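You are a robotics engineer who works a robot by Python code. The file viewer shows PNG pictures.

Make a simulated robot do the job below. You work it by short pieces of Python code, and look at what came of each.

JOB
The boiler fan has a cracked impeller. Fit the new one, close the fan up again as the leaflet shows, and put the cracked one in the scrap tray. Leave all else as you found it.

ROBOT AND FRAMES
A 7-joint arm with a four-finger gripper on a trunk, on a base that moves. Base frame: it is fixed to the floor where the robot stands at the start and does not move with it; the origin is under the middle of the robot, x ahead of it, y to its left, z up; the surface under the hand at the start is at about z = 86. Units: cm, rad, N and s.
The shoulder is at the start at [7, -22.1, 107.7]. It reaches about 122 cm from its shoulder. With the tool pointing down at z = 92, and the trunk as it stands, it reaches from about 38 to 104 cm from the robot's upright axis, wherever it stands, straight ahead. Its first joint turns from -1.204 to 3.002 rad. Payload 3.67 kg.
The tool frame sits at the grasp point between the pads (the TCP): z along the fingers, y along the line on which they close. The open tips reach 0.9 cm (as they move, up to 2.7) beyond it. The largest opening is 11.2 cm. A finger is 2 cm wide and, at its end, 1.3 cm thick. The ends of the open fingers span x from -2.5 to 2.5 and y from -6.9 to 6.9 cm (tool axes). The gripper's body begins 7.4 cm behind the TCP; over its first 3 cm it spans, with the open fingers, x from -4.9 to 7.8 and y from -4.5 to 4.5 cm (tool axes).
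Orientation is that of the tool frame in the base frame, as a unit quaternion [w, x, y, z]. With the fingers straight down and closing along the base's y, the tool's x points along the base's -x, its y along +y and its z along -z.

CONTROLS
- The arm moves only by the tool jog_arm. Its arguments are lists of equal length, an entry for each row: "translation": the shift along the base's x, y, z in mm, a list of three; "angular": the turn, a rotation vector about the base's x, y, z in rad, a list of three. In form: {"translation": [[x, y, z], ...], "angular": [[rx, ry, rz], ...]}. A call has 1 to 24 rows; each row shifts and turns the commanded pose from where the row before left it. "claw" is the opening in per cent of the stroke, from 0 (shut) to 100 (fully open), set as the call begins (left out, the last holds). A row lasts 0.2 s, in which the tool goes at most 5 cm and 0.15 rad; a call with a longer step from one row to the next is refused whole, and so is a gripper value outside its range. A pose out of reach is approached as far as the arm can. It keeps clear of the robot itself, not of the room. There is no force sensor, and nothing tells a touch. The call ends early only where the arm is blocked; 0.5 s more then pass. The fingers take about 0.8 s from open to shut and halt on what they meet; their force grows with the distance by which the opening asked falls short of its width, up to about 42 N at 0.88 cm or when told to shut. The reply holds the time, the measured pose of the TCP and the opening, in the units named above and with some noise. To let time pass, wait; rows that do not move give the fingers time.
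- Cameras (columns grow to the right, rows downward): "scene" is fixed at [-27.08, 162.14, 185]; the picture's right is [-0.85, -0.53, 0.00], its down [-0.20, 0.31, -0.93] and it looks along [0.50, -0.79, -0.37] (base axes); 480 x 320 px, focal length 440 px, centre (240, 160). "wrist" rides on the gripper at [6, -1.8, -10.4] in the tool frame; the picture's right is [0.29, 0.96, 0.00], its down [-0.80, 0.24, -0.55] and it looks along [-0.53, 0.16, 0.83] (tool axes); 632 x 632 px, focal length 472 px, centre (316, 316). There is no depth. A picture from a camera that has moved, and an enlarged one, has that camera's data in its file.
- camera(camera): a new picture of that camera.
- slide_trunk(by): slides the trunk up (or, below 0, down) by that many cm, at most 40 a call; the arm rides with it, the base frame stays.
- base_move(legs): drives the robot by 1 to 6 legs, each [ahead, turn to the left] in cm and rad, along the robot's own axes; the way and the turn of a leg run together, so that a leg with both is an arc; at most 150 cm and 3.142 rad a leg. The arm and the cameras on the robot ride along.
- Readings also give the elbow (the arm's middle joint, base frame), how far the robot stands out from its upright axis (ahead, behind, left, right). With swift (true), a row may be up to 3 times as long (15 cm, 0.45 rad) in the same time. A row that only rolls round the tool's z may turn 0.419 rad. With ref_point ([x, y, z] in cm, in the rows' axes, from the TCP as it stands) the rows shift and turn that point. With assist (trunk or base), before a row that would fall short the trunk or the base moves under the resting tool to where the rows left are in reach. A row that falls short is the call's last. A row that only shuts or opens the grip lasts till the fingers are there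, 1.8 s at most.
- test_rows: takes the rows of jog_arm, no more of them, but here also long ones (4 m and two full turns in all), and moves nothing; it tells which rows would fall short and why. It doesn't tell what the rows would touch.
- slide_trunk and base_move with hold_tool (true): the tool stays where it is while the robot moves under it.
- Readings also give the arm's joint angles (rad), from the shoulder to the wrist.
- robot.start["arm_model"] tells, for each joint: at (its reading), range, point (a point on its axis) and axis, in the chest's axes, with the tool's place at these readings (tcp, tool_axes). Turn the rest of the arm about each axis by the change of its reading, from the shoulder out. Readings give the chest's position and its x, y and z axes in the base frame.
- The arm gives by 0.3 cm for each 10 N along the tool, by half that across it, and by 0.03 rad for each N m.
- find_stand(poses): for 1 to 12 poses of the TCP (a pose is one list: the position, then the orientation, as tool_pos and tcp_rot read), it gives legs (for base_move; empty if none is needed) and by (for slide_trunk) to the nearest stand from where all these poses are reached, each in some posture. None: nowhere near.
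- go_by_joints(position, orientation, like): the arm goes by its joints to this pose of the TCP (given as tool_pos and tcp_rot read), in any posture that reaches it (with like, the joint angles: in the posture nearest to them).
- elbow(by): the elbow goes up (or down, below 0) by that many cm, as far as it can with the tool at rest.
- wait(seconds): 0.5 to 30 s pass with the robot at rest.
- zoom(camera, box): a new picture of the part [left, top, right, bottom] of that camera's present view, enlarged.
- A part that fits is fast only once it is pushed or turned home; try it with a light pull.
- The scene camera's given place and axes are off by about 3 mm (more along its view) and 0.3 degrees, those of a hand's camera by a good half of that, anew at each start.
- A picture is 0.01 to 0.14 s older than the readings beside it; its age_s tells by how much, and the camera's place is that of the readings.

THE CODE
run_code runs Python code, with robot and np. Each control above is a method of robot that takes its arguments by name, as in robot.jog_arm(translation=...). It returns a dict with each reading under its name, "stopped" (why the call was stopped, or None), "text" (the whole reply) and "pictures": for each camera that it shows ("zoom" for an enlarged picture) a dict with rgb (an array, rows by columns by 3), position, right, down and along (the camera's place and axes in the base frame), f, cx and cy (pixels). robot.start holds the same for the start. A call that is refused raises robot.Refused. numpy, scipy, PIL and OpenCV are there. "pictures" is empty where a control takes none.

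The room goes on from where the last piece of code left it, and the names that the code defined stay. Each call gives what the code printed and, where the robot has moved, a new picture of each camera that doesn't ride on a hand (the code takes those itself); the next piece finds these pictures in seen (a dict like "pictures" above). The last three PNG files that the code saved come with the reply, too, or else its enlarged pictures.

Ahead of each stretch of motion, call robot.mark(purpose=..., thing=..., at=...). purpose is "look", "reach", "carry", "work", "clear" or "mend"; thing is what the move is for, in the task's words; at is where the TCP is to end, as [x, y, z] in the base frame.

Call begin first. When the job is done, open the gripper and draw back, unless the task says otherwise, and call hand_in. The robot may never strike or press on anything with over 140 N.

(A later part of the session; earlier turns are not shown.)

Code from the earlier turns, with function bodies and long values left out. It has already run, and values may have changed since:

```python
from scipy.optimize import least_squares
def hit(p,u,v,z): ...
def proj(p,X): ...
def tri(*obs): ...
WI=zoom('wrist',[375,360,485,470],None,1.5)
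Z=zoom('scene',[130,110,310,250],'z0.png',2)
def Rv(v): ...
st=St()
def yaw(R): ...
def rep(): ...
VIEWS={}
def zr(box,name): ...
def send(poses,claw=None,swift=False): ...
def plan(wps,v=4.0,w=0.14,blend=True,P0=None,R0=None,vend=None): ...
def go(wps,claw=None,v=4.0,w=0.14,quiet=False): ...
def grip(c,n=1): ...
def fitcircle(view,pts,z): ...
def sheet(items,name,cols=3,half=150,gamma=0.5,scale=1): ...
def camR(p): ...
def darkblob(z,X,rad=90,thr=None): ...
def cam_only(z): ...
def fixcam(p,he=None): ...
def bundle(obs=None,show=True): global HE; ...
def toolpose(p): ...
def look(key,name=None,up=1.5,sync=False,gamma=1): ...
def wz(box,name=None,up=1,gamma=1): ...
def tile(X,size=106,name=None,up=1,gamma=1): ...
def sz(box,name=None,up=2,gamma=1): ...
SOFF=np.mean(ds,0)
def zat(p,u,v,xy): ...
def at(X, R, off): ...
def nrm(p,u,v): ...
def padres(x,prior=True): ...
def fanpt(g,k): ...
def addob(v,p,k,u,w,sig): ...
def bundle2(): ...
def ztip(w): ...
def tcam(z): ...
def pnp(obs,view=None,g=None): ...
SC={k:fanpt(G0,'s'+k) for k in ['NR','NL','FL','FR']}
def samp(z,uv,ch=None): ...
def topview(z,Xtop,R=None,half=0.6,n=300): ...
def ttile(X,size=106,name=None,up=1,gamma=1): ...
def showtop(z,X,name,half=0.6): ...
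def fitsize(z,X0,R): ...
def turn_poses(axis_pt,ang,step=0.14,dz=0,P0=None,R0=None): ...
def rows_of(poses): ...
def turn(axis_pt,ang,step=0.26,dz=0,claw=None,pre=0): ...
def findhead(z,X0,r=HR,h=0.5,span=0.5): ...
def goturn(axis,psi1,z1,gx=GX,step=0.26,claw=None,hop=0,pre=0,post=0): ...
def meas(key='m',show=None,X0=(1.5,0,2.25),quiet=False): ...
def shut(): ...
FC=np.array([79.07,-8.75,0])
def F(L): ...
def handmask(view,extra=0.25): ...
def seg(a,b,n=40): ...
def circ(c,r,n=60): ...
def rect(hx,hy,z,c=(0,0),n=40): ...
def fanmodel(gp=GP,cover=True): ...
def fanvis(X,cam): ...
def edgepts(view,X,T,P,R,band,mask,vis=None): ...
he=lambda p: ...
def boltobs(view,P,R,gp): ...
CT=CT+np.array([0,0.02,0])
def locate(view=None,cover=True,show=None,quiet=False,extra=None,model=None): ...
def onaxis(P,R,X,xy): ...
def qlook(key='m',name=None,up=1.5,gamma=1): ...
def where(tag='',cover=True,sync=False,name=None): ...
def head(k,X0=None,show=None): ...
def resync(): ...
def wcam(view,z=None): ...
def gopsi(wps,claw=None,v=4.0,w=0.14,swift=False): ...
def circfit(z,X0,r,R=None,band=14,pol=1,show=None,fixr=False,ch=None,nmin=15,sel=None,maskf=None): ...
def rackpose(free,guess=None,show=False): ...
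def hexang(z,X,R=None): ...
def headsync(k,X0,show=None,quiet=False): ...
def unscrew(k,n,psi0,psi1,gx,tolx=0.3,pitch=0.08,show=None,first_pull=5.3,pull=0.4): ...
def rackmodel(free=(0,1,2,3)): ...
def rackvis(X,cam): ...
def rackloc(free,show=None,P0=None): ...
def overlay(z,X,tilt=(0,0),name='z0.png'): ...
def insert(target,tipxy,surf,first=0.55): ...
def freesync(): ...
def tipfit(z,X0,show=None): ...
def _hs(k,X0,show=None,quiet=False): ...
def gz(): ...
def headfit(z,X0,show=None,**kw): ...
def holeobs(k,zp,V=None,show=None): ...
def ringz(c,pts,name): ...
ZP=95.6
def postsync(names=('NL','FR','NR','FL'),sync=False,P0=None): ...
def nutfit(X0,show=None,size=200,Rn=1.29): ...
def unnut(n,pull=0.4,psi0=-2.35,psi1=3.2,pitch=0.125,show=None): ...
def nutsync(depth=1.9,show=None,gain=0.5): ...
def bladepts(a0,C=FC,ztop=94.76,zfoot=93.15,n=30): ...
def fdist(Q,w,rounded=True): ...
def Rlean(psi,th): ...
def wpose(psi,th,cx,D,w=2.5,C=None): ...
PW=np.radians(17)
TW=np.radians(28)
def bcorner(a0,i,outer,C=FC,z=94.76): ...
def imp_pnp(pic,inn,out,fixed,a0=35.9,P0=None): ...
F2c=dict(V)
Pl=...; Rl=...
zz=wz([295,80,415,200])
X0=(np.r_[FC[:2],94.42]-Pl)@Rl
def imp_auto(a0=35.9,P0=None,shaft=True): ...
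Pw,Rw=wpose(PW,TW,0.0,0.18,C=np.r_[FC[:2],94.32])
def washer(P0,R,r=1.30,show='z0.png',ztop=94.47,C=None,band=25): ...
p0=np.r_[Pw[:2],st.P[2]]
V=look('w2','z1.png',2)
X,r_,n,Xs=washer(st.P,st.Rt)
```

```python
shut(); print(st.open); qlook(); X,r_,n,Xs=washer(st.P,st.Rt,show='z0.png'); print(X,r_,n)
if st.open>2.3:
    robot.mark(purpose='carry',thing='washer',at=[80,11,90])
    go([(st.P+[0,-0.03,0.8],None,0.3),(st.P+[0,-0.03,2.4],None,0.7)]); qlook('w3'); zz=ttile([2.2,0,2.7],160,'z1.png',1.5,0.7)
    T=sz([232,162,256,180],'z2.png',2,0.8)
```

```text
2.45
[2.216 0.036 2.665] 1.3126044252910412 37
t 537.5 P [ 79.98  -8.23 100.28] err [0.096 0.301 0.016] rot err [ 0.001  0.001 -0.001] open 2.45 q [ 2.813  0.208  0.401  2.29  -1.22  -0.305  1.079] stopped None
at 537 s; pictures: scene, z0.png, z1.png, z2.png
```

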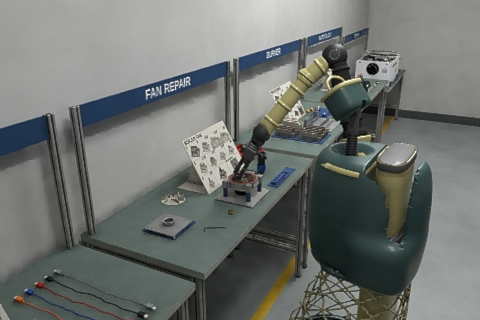

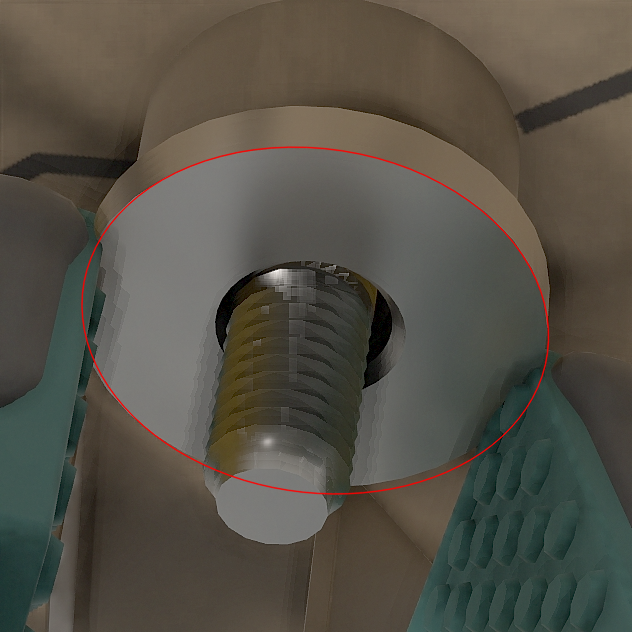

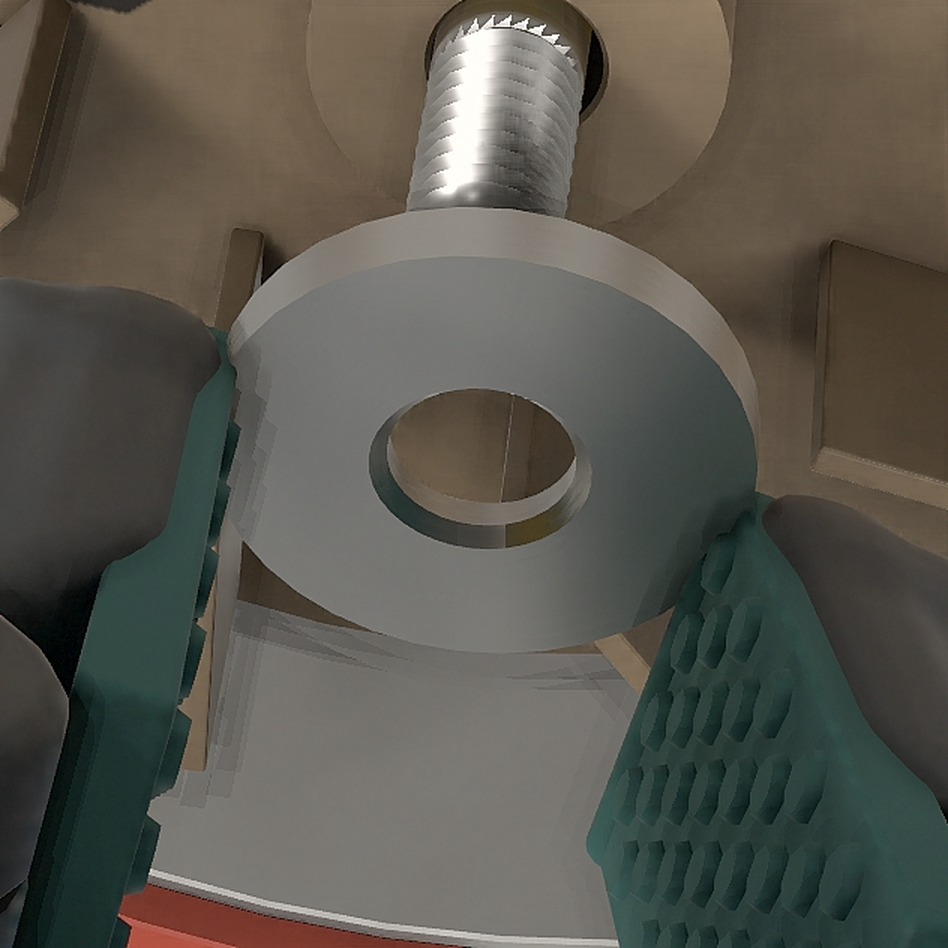

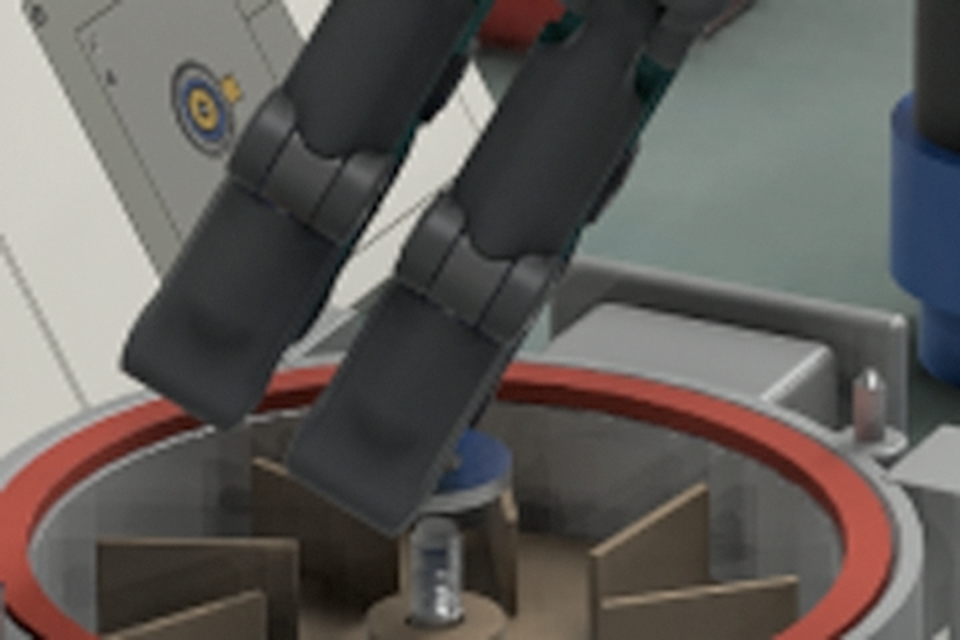

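```python
Xw=np.array([2.216,0.036,2.665]); WASH_PARK=np.array([80.5,12.0,86.1]); tg=at(WASH_PARK,Rw,Xw)
robot.mark(purpose='carry',thing='washer',at=list(tg))
go([(st.P+[0,0.5,2.2],None,2),([80.5,2,102.5],None),(tg+[0,-1,8],None),(tg+[0,0,1.2],None,2),(tg,None,0.45)]); print(st.r['chest axes'])
qlook('w4'); zz=ttile([2.2,0,2.7],160,'z1.png',1.5,0.7); T=sz([208,194,238,214],'z2.png',2,0.8)
```

```text
t 541.4 P [81.23 12.41 89.58] err [0.045 0.238 0.087] rot err [ 0.001 -0.001 -0.001] open 2.45 q [ 2.496 -0.066  0.693  2.1   -1.644 -0.454  1.754] stopped None
[[1.0, -0.0069, -0.0001], [0.0069, 1.0, 0.0002], [0.0001, -0.0002, 1.0]]
at 541 s; pictures: scene, z1.png, z2.png
```

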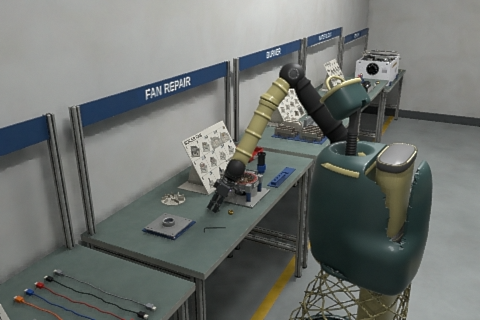

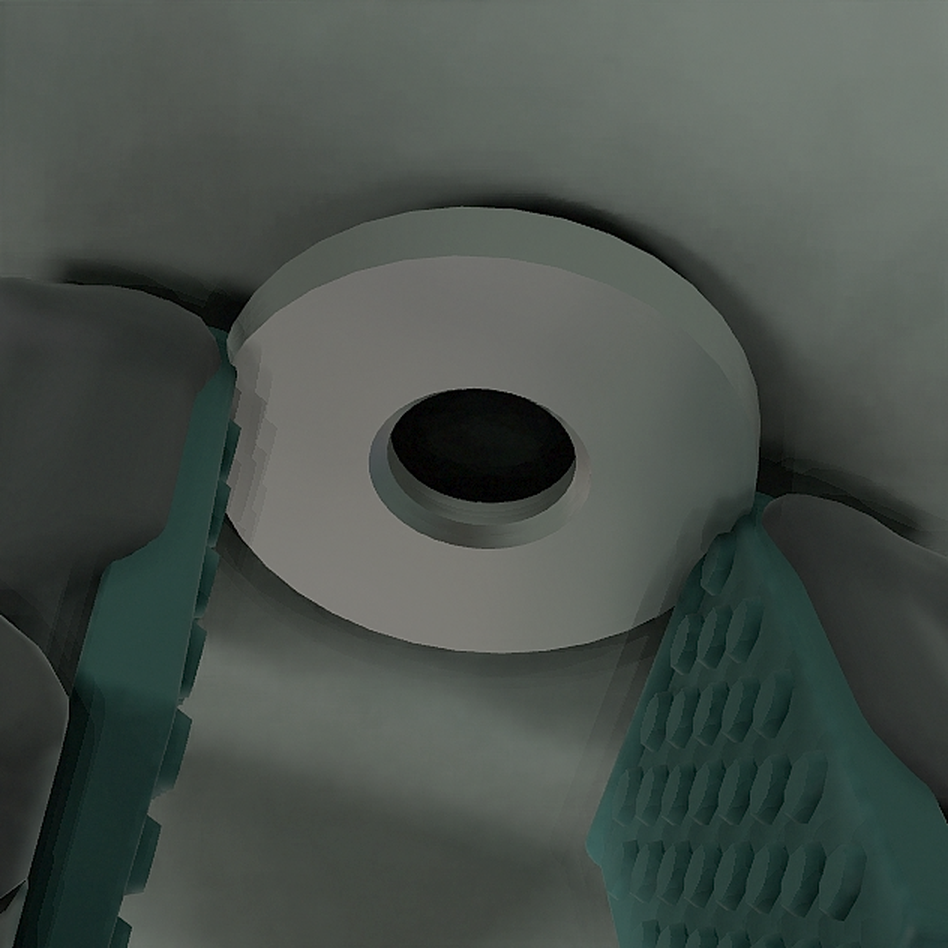

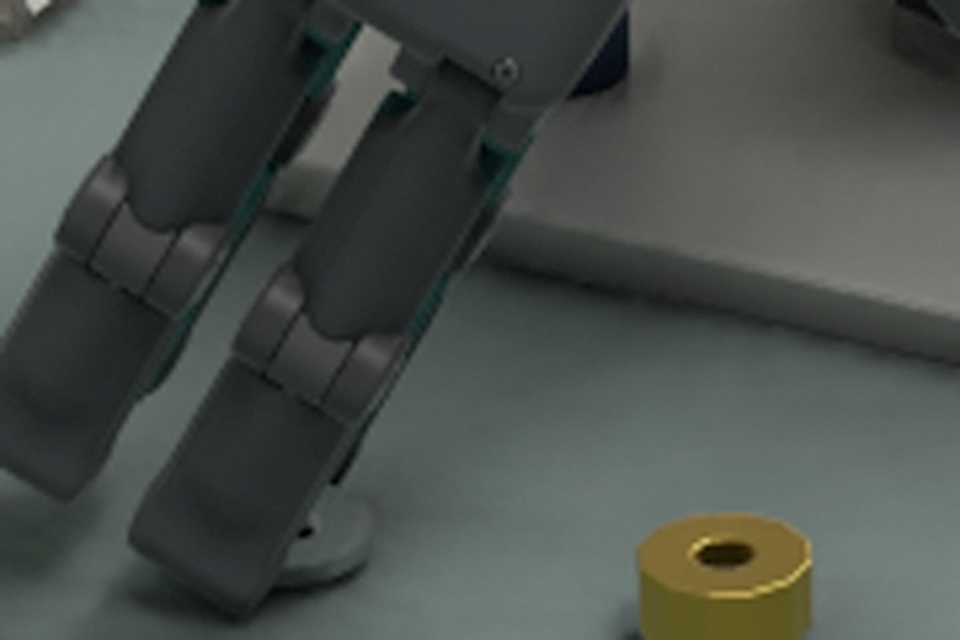

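```python
ZH=94.17
def hpose(psi,th,cx,D,C=None,w=2.0):
    """far pair's outer corner D under the hub's top; th>0 leans so that the tool's -x side goes down"""
    R=Rlean(psi,-th); h=-np.array([np.cos(psi),np.sin(psi),0]); C=np.r_[FC[:2],ZH] if C is None else np.array(C,float)
    return at(C+h*cx-[0,0,D],R,[-2.5,0,ztip(w)+0.22]),R
BP=bladepts(35.0)
for thd in (35,40,45):
    th=np.radians(thd)
    for D in (0.45,0.6,0.75):
        best=None
        for cx in (-0.2,-0.1,0,0.1):
            for pd in np.arange(70,110,2.):
                P,R=hpose(np.radians(pd),th,cx,D); Q=(BP-P)@R; c1_=fdist(Q,2.6).min(); c2_=fdist(Q,2.6,False).min()
                dep=D-(-cx*np.tan(th) if cx<0 else cx/np.tan(th)); sc=c1_+c2_+dep*0.6
                if best is None or sc>best[0]: best=(sc,c1_,c2_,pd,cx,dep)
        print(thd,D,'clear round/box, yaw, cx, depth at the tangent',np.round(best[1:],2))
```

```text
35 0.45 clear round/box, yaw, cx, depth at the tangent [-0.   -0.   96.    0.    0.45]
35 0.6 clear round/box, yaw, cx, depth at the tangent [-0.  -0.  96.   0.   0.6]
35 0.75 clear round/box, yaw, cx, depth at the tangent [-0.   -0.   96.    0.    0.75]
40 0.45 clear round/box, yaw, cx, depth at the tangent [ 0.   -0.   96.    0.    0.45]
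40 0.6 clear round/box, yaw, cx, depth at the tangent [-0.  -0.  96.   0.   0.6]
40 0.75 clear round/box, yaw, cx, depth at the tangent [-0.   -0.   96.    0.    0.75]
45 0.45 clear round/box, yaw, cx, depth at the tangent [ 0.02 -0.   96.    0.    0.45]
45 0.6 clear round/box, yaw, cx, depth at the tangent [-0.  -0.  96.   0.   0.6]
45 0.75 clear round/box, yaw, cx, depth at the tangent [-0.   -0.   96.    0.1   0.65]
at 541 s; pictures: none, as the robot has not moved
```

```python
PH=np.radians(96); TH=np.radians(35); Ph,Rh=hpose(PH,TH,0,0.7); print(Ph)
robot.mark(purpose='clear',thing='washer',at=list(st.P+[0,0,3]))
send([(st.P,st.R)]*2+plan([(st.P+[0,0,3],None,1.5)]),claw=33); qlook('w5','z0.png',1); freesync()
X,r_,n,Xs=washer(st.P,st.Rt,C=WASH_PARK,ztop=86.15,show=None,band=40); print('washer at',st.P+st.Rt@Xs,st.P+st.Rt@X,r_,n)
wps=[(st.P+[0,0,6],Rlean(0.55,0.25)),([80,4,104],Rlean(1.2,-0.25)),(Ph+[0,0.5,5.0],Rh),(Ph+[0,0,2.6],Rh,1.2)]
print(robot.test_rows(**rows_of(plan(wps,w=0.2)))['text'])
robot.mark(purpose='reach',thing='cracked impeller',at=list(Ph))
send(plan(wps,w=0.2),claw=22,swift=True); rep(); st.psi=PH
V=look('h0','z1.png',2); print(st.r['text'])
```

```text
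[79.112 -9.146 97.26 ]
washer at [80.422 12.033 86.065] [80.364 12.003 86.15 ] 1.2913579397071566 53
every row is in reach
t 546.2 P [79.2  -9.06 99.96] err [0.088 0.086 0.1  ] rot err [ 0.001 -0.005 -0.007] open 2.39 q [ 2.349  0.305  0.913  2.007 -1.187 -1.585 -0.344] stopped None
true [79.15  -9.132 99.813] off cmd [ 0.039  0.014 -0.048] [-0.3 -4.8 -3.1] mrad
t: 546.2
tool_pos: [79.2, -9.06, 99.96]
tcp_rot: [0.2, 0.706, -0.641, 0.224]
opening: 2.39
joint angles: [2.349, 0.305, 0.913, 2.007, -1.187, -1.585, -0.344]
elbow: [62.16, -35.46, 141.78]
joints allow a turn about the tool's z of: [3.84, -2.618]
trunk travel left (down, up): [-52.5, 31.5]
robot x, y, heading: [17.58, 0.04, -0.003]
stands out: [65.3, 28.0, 30.0, 43.8]
chest position: [18.07, -0.08, 107.83]
chest axes: [[1.0, -0.007, 0.0], [0.007, 1.0, 0.0002], [0.0, -0.0002, 1.0]]
at 546 s; pictures: scene, z0.png, z1.png
```

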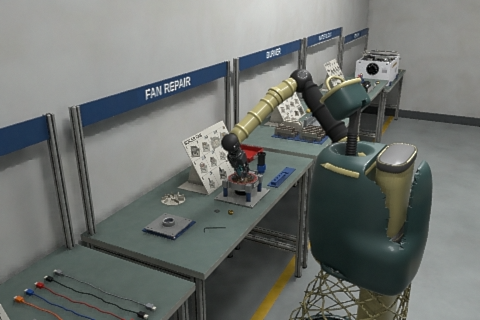

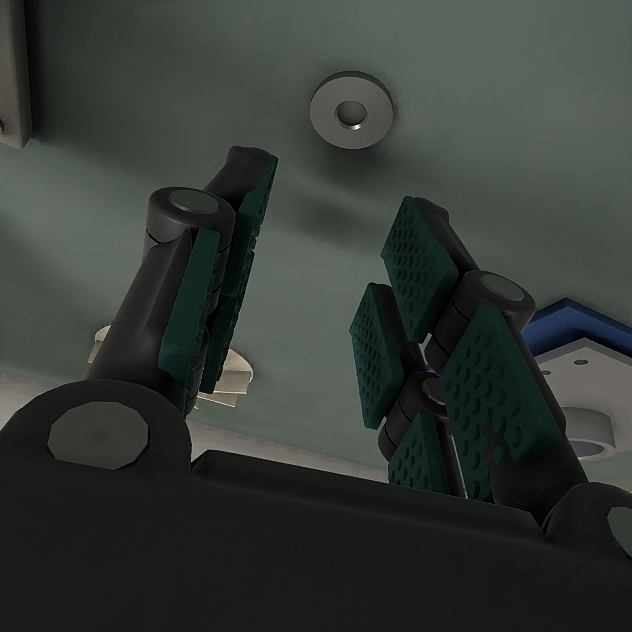

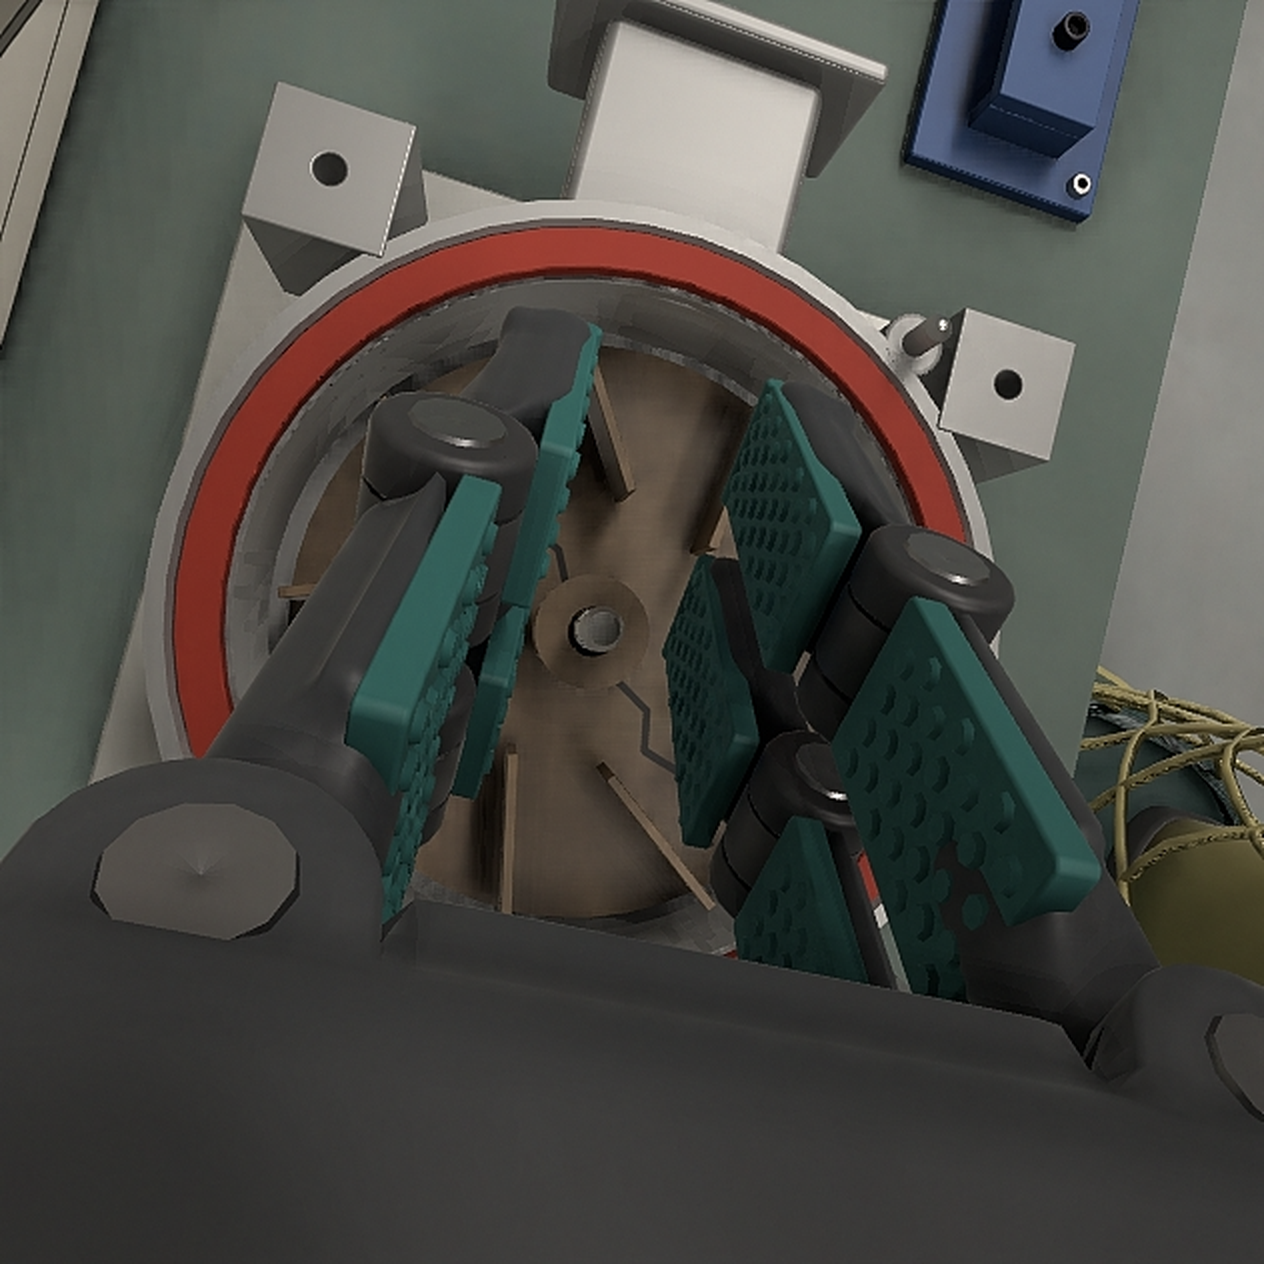

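```python
Pl,Rl=postsync(); V=st.view; cF=wcam(V,dict(V,f=471.7*2,cx=632,cy=632))
zz=ttile((np.r_[FC[:2],ZH]-Pl)@Rl,106,'z0.png',1.3,0.7); zz=ttile((np.r_[FC[:2],ZH]-Pl)@Rl)
X,r_,n=circfit(zz,(np.r_[FC[:2],ZH]-Pl)@Rl,1.04,pol=0,band=16,show='z1.png'); print('hub',Pl+Rl@X,r_,n)
for u,v in [(630,491),(512,753),(609,775)]:
    q=hit(cF,u,v,94.76)-FC; print(np.hypot(*q[:2]),np.degrees(np.arctan2(q[1],q[0]))%40)
print('shaft',hit(cF,601,629,95.75))
```

```text
['FR', 'NR'] pnp [79.301 -9.043 99.919] sd [0.014 0.012 0.019] off cmd [0.189 0.103 0.059] res 0.2
hub [79.06  -8.702 94.17 ] 1.101129822439411 75
2.6494695602826286 36.0780810550539
2.7437667333799522 35.19374181804828
2.7127355722935373 34.56885880562514
shaft [79.111 -8.728 95.75 ]
at 546 s; pictures: z0.png, z1.png
```

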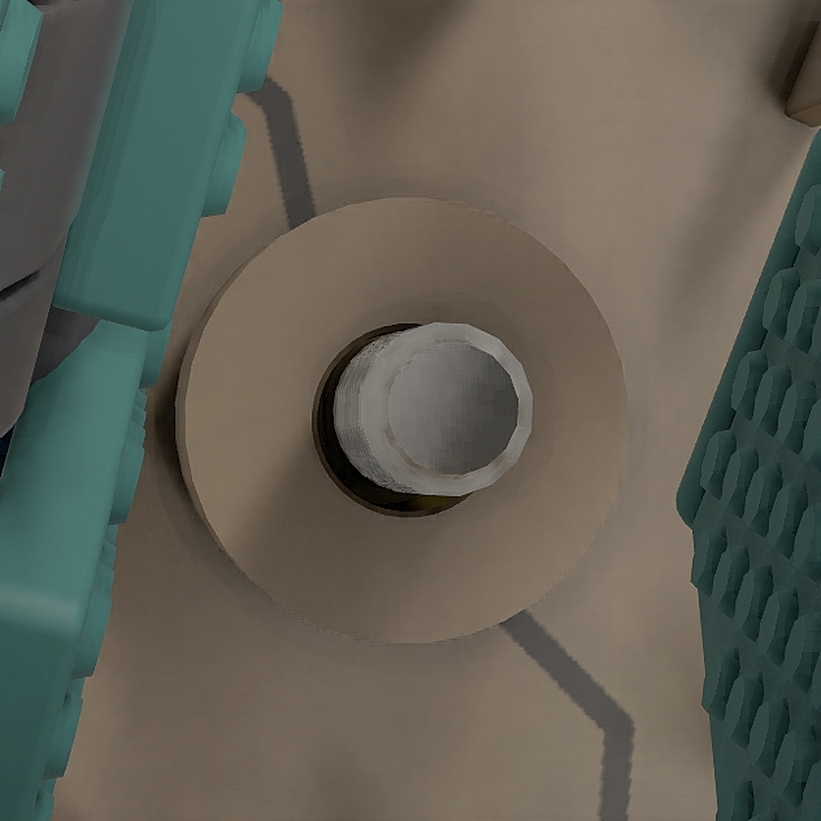

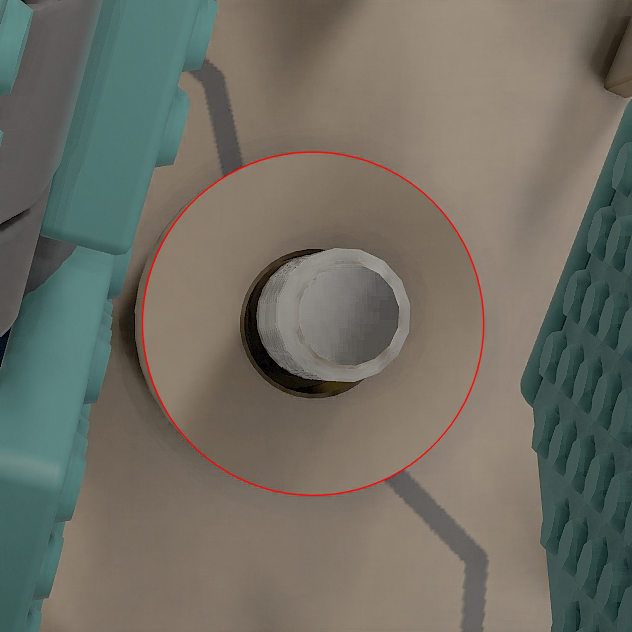

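```python
Ph,Rh=hpose(PH,TH,0,0.7,C=[79.07,-8.72,ZH],w=2.1)
st.P=st.P+0.8*(Pl-st.P); st.R=Rl.copy()
go([(Ph+[0,0,2.0],Rh,0.4),(Ph+[0,0,1.4],Rh,0.4)],claw=23.2)
def hub(C,P0=None,show='z1.png',r=1.10,band=22):
    P0=st.P if P0 is None else P0; X0=(np.array(C)-P0)@st.Rt; zz=ttile(X0,120); X,r_,n=circfit(zz,X0,r,pol=0,band=band,show=show); Xs=CT+(X-CT)*r/r_
    print('hub in tool',X,round(r_,3),n,'pose off cmd',np.array(C)-st.Rt@X-st.P,'by size',np.array(C)-st.Rt@Xs-st.P); return X,Xs
Pl,Rl=postsync(); X,Xs=hub([79.07,-8.72,ZH],Pl); print((np.array([79.07,-8.72,ZH])-(Ph+[0,0,1.4]))@Rh)
```

```text
t 547.3 P [78.97 -9.02 98.76] err [-0.141  0.094  0.097] rot err [-0.004  0.003  0.004] open 2.6 q [ 2.332  0.302  0.913  2.016 -1.199 -1.581 -0.337] stopped None
['FR', 'NR'] pnp [79.08  -9.038 98.709] sd [0.013 0.01  0.017] off cmd [-0.032  0.076  0.046] res 0.1
hub in tool [-2.891 -0.033  3.515] 1.101 89 pose off cmd [-0.021  0.059  0.046] by size [-0.024  0.058  0.026]
[-2.902  0.     3.453]
at 547 s; pictures: scene, z1.png
```

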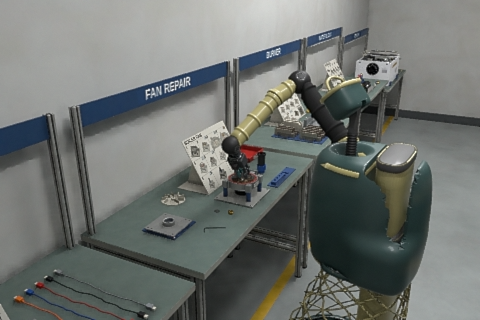

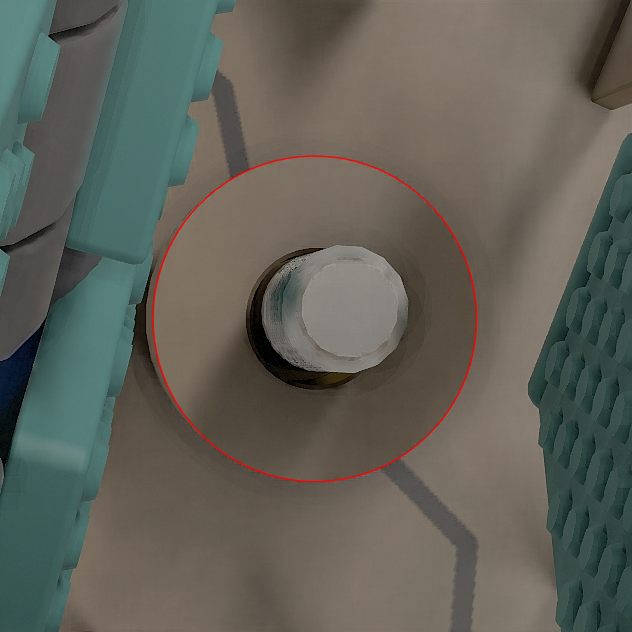

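```python
go([(Ph+[0,-0.03,-0.03],Rh,0.35)]); Pl,Rl=postsync(); X,Xs=hub([79.07,-8.72,ZH],Pl,'z0.png')
if abs(Pl[2]-Ph[2])<0.25:
    shut(); print('open',st.open); VIEWS['hubgrip']=qlook(); Pl,Rl=postsync(); HUB_HOME=(Pl.copy(),Rl.copy())
    robot.mark(purpose='carry',thing='cracked impeller',at=[107,-57,92])
    go([(st.P+[0,0,1.2],None,0.3),(st.P+[0,0,4.5],None,0.9)]); look('h1','z1.png',2); T=sz([222,152,266,185],'z2.png',2,0.8)
```

```text
t 548.9 P [79.11 -9.09 97.26] err [-0.001  0.054  0.027] rot err [-0.004  0.003  0.004] open 2.6 q [ 2.318  0.295  0.897  2.021 -1.213 -1.56  -0.325] stopped None
['FR', 'NR'] pnp [79.093 -9.049 97.193] sd [0.012 0.008 0.015] off cmd [-0.018  0.095 -0.04 ] res 0.1
hub in tool [-2.009 -0.009  2.282] 1.1 83 pose off cmd [-0.003  0.101 -0.04 ] by size [-0.004  0.101 -0.044]
open 2.18
['FR', 'NR'] pnp [79.076 -9.025 97.141] sd [0.012 0.008 0.015] off cmd [-0.036  0.119 -0.091] res 0.1
t 551.6 P [ 79.11  -9.19 101.82] err [-0.001 -0.046  0.087] rot err [-0.004  0.001  0.008] open 2.18 q [ 2.365  0.318  0.934  2.005 -1.173 -1.616 -0.37 ] stopped None
true [ 78.946  -9.259 101.623] off cmd [-0.166 -0.115 -0.11 ] [-2.1  5.7  5.7] mrad
at 552 s; pictures: scene, z0.png, z1.png, z2.png
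```

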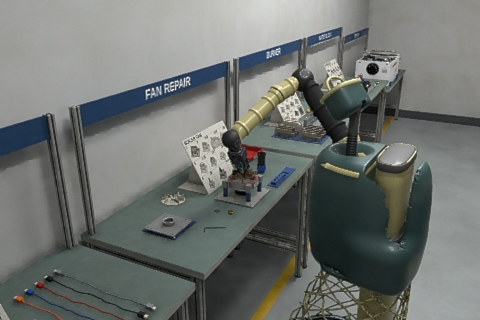

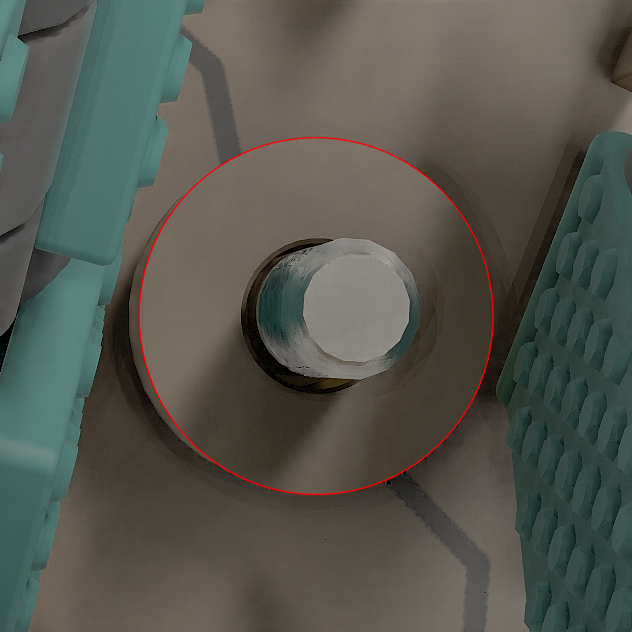

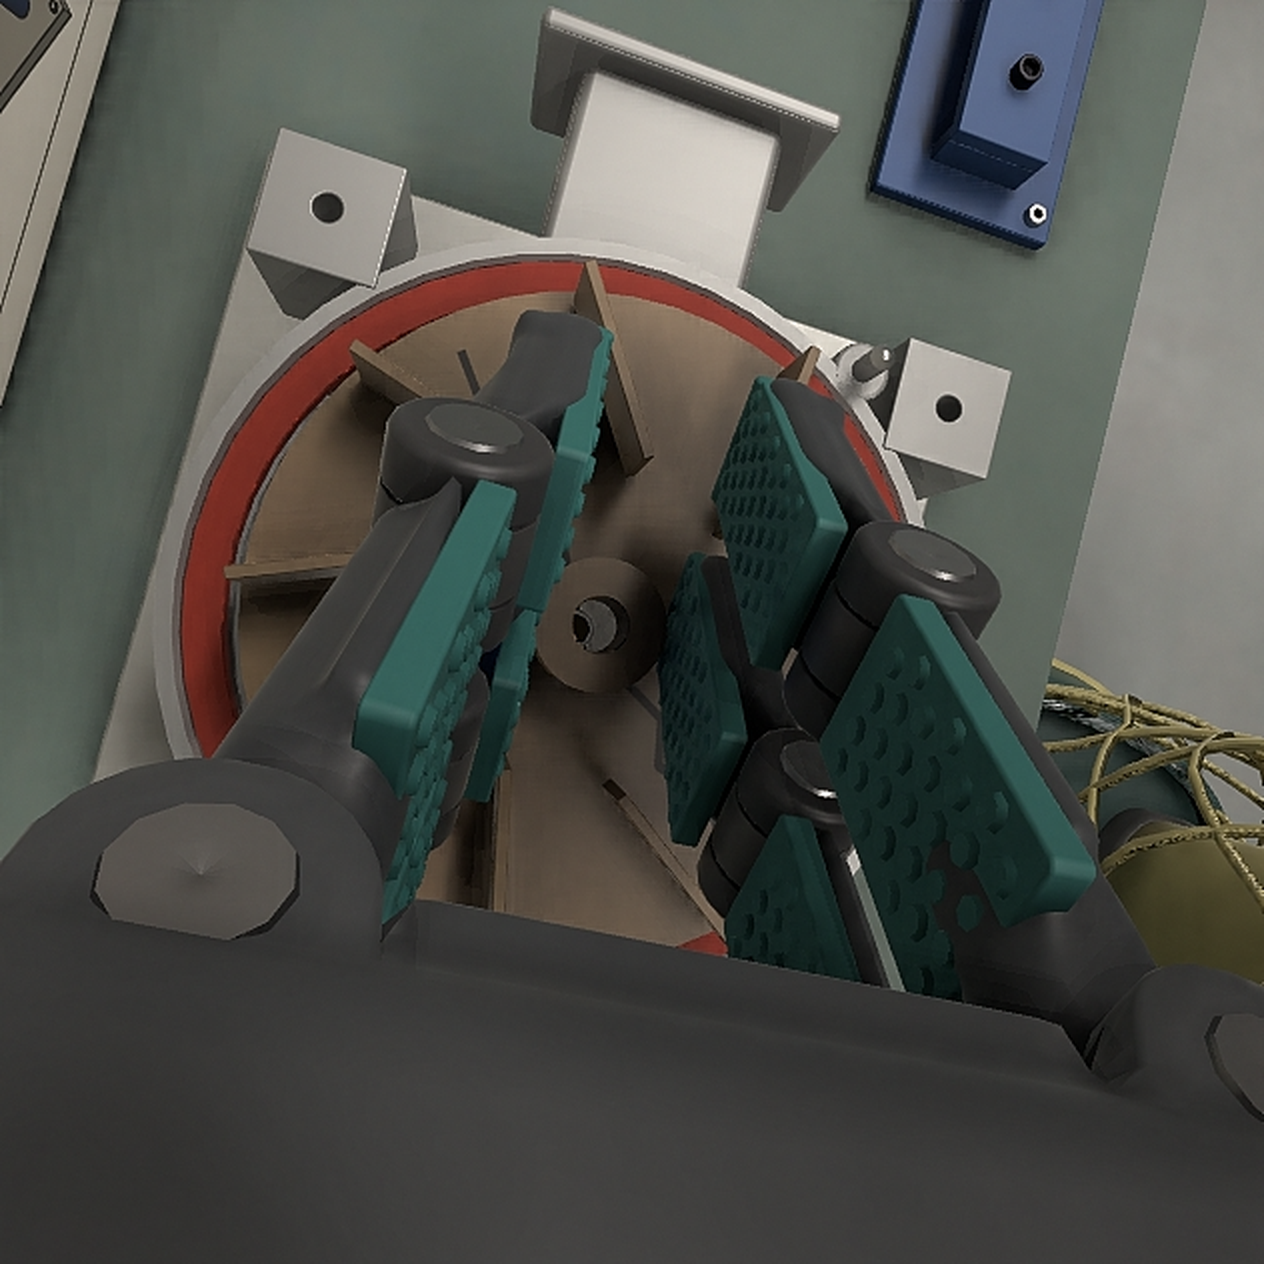

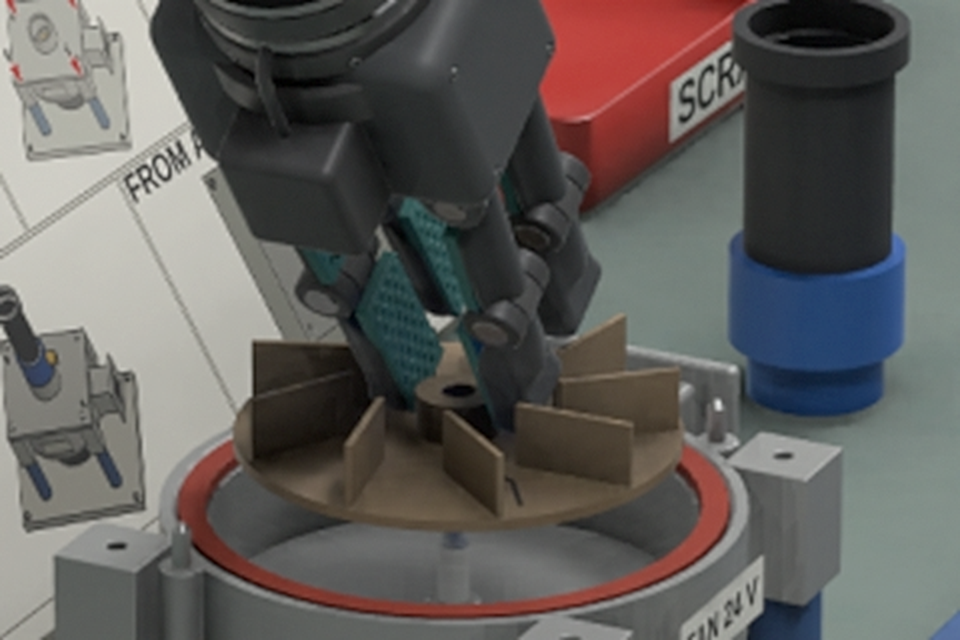

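```python
T=sz([228,138,272,167],'z0.png',2,0.9)
c5=wcam(VIEWS['p5']); c4=wcam(VIEWS['p4'])
print('leaflet corner',tri((c4,778/1.5,421/1.5),(wcam(VIEWS['p0']),712/2,881/2)))
```

```text
leaflet corner (array([ 97.227, -41.024,  86.816]), [0.075, 0.075])
at 552 s; pictures: z0.png
```

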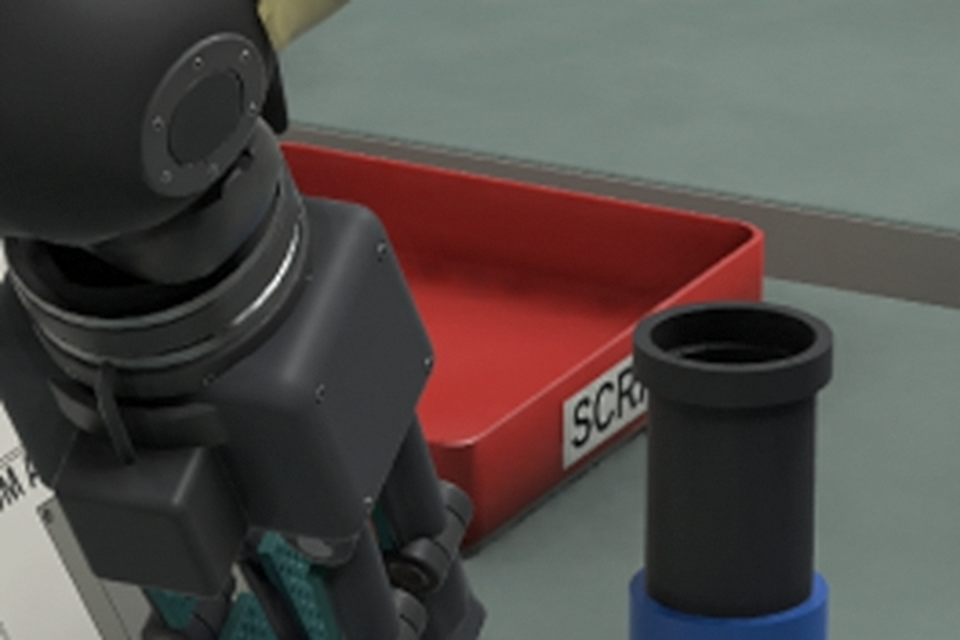

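```python
b=hit(T,468,556,85.9); zt_=zat(T,470,446,b[:2]); print(b,zt_)
A_=hit(T,474,448,zt_); B_=hit(T,768,229,zt_); C_=hit(T,285,142,zt_); print(A_,B_,C_)
Z2=dict(Z); Z2['position']=np.array(Z['position'])+SOFF; print([hit(Z2,u,v,zt_) for u,v in [(614,221),(678,174),(568,155)]])
print('label wall from wrist',[hit(c5,u,v,85.9) for u,v in [(356,476),(402,388)]])
```

```text
[ 98.372 -47.209  85.9  ] 89.14139725967388
[ 98.177 -47.154  89.141] [100.026 -66.709  89.141] [115.909 -65.629  89.141]
[array([ 98.408, -47.067,  89.141]), array([100.214, -67.193,  89.141]), array([117.364, -65.733,  89.141])]
label wall from wrist [array([ 99.769, -65.261,  85.9  ]), array([ 98.655, -54.423,  85.9  ])]
at 552 s; pictures: none, as the robot has not moved
```

```python
XH=np.array([-2.01,0,2.24]); PT=np.radians(150); RT=Rlean(PT,-TH)
def hw(X,psi,v=None):
    R=Rlean(psi,-TH); return (at(X,R,XH),R)+(() if v is None else (v,))
wps=[hw([79.5,-12,102.5],PH+0.05),hw([82,-30,104.5],PH+0.5),hw([91,-52,104],PT),hw([104,-56.5,98],PT),hw([107.4,-56.4,93],PT,2.5),hw([107.4,-56.4,88.8],PT,1.5),hw([107.4,-56.4,87.4],PT,0.5)]
ps=plan(wps,v=4.6); print(len(ps)); print(robot.test_rows(**rows_of(ps[:24]))['text'])
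```

```text
23
every row is in reach
at 552 s; pictures: scene
```

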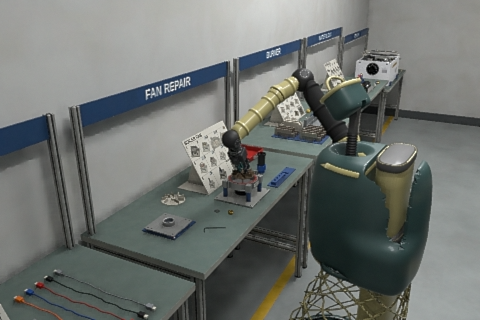

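```python
robot.mark(purpose='carry',thing='cracked impeller',at=list(wps[-1][0]))
send(ps); rep(); st.psi=PT; print(st.r['chest axes']); look('t0','z1.png',1.5); T=sz([222,132,272,167],'z0.png',2,0.9); T=sz([222,168,266,198],'z2.png',2,0.8)
```

```text
t 556.5 P [107.62 -56.64  90.55] err [-0.093 -0.059  0.162] rot err [-0.004 -0.    -0.002] open 2.18 q [ 2.162  0.948  0.696  1.534 -1.808 -0.916 -1.951] stopped None
[[1.0, -0.007, 0.0003], [0.007, 1.0, 0.0004], [-0.0003, -0.0004, 1.0]]
true [107.617 -56.679  90.561] off cmd [-0.096 -0.098  0.173] [-5.   0.2 -2.3] mrad
at 556 s; pictures: scene, z1.png, z0.png, z2.png
```

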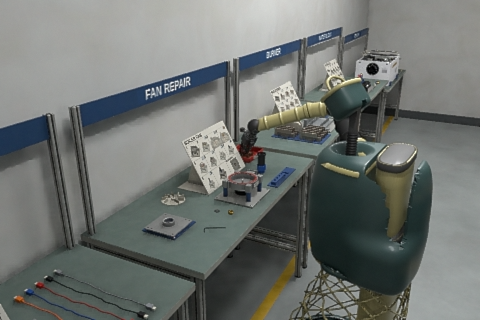

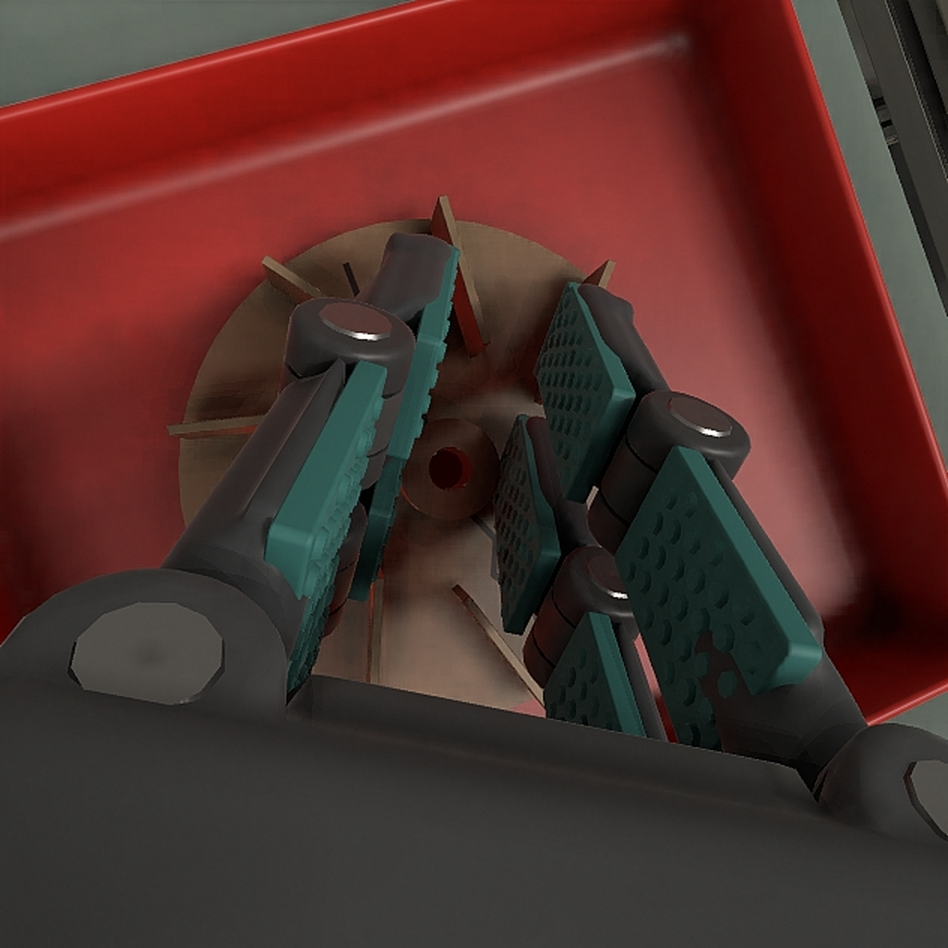

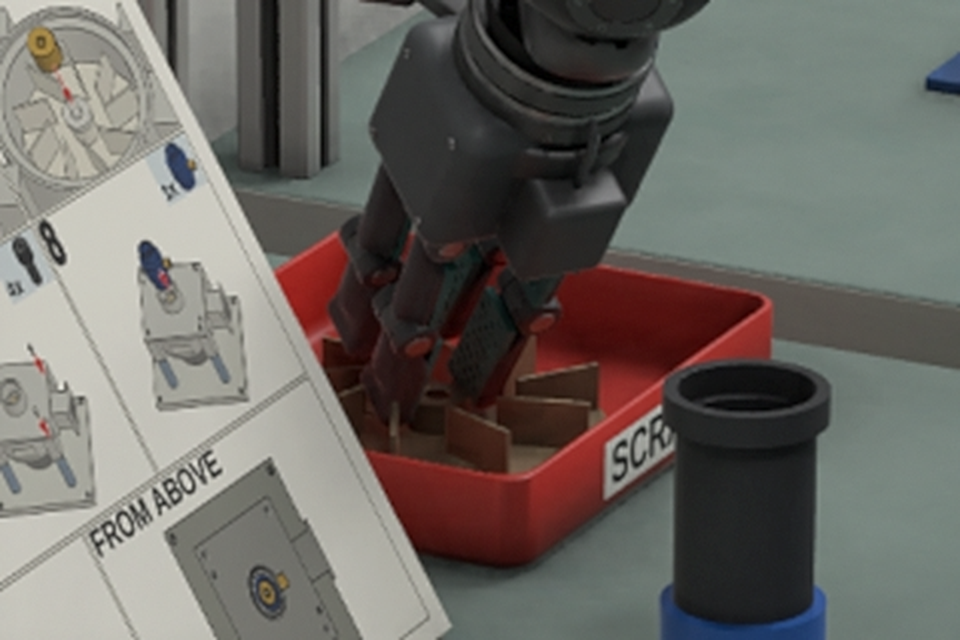

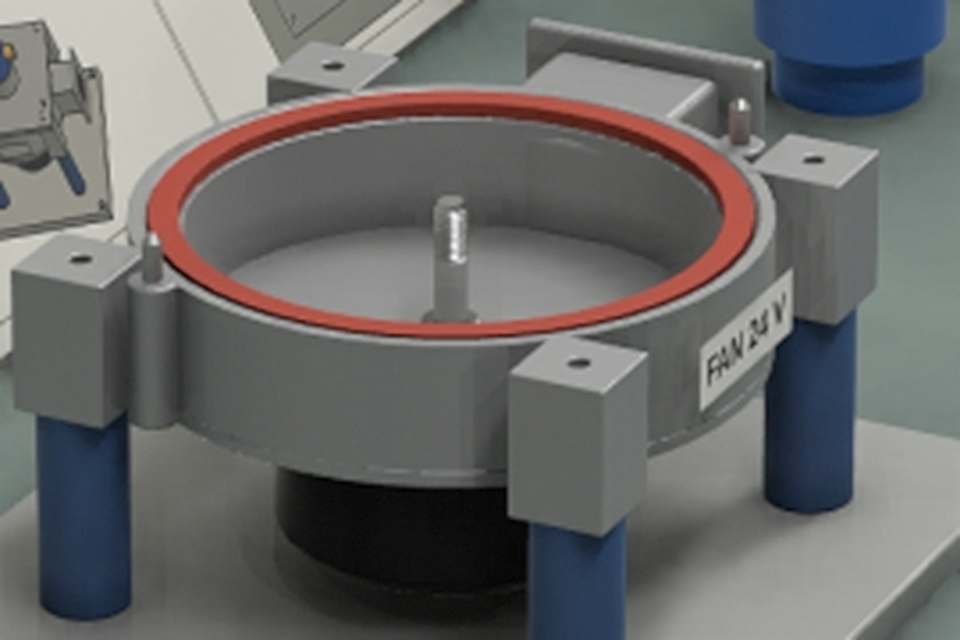

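```python
cI=wcam(VIEWS['start'],WI); locate(VIEWS['b1'],quiet=True)
print(tri((cI,460,487),(wcam(VIEWS['b1']),988/2,632/2)))
NC=hit(cI,460,487,87.15); print(NC)
aa=[]
for u,v in [(414,407),(528,397),(616,443),(632,520),(571,594),(463,629),(359,611),(304,548),(323,467)]:
    q=hit(cI,u,v,87.74)-NC; aa.append(np.degrees(np.arctan2(q[1],q[0]))%40); print(round(np.hypot(*q[:2]),2),round(aa[-1],1),end=' | ')
for u,v in [(256,331),(494,258),(718,309),(816,458)]:
    q=hit(cI,u,v,87.74)-NC; print(round(np.hypot(*q[:2]),2),round(np.degrees(np.arctan2(q[1],q[0]))%40,1),end=' | ')
an=np.degrees(np.angle(np.mean(np.exp(1j*np.radians(np.array(aa))*9))))/9%40; print('\n',an,[an+61+40*k for k in range(3)])
```

```text
(array([105.449,  13.99 ,  87.011]), [0.013, 0.013])
[105.333  13.92   87.15 ]
2.66 22.8 | 2.69 23.2 | 2.71 22.8 | 2.73 23.6 | 2.73 23.2 | 2.73 22.9 | 2.74 23.5 | 2.7 24.1 | 2.69 23.7 | 5.6 0.5 | 5.6 0.0 | 5.63 0.2 | 5.63 39.7 | 
 23.30303203920669 [np.float64(84.3030320392067), np.float64(124.3030320392067), np.float64(164.3030320392067)]
at 556 s; pictures: none, as the robot has not moved
```

```python
NC=np.array([105.42,13.98,87.08]); PN=np.radians(124.3); Pn,Rn=hpose(PN,TH,0,0.7,C=NC,w=2.1)
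robot.mark(purpose='clear',thing='cracked impeller',at=list(st.P+[0,0,5]))
send([(st.P,st.R)]*2+plan([(st.P+[0,0,2],None,0.9),(st.P+[0,0,6],None,2.5)]),claw=23.2); qlook('t1','z0.png',1.2); freesync()
wps=[hw([102,-55.5,100],PT),hw([90,-48,105],PT),hw([85,-28,105.5],PT-0.1),hw([85,-4,104],PN+0.1),hw([92,12,100],PN),(Pn+[-2,0.3,7],Rn),(Pn+[0,0,4],Rn,2.5),(Pn+[0,0,2.4],Rn,1.0)]
ps=plan(wps,v=4.8); print(len(ps),robot.test_rows(**rows_of(ps[1::2]))['text'])
robot.mark(purpose='reach',thing='new impeller',at=list(Pn))
ps=plan(wps,v=5.6); print(len(ps)); send(ps,swift=True); rep(); st.psi=PN
V=look('i0','z1.png',2); X,Xs=hub(NC,show='z2.png',band=40)
```

```text
25 every row is in reach
22
t 563.3 P [105.52  13.75  92.43] err [-0.123  0.097 -0.143] rot err [0.003 0.001 0.002] open 2.62 q [ 2.012 -0.136  0.92   1.189 -1.396 -1.456 -1.012] stopped None
true [105.408  13.694  92.446] off cmd [-0.235  0.041 -0.127] [ 2.2 -0.2  3.9] mrad
hub in tool [-3.353 -0.092  4.358] 1.111 66 pose off cmd [-0.16   0.059  0.   ] by size [-0.171  0.044 -0.176]
at 563 s; pictures: scene, z0.png, z1.png, z2.png
```

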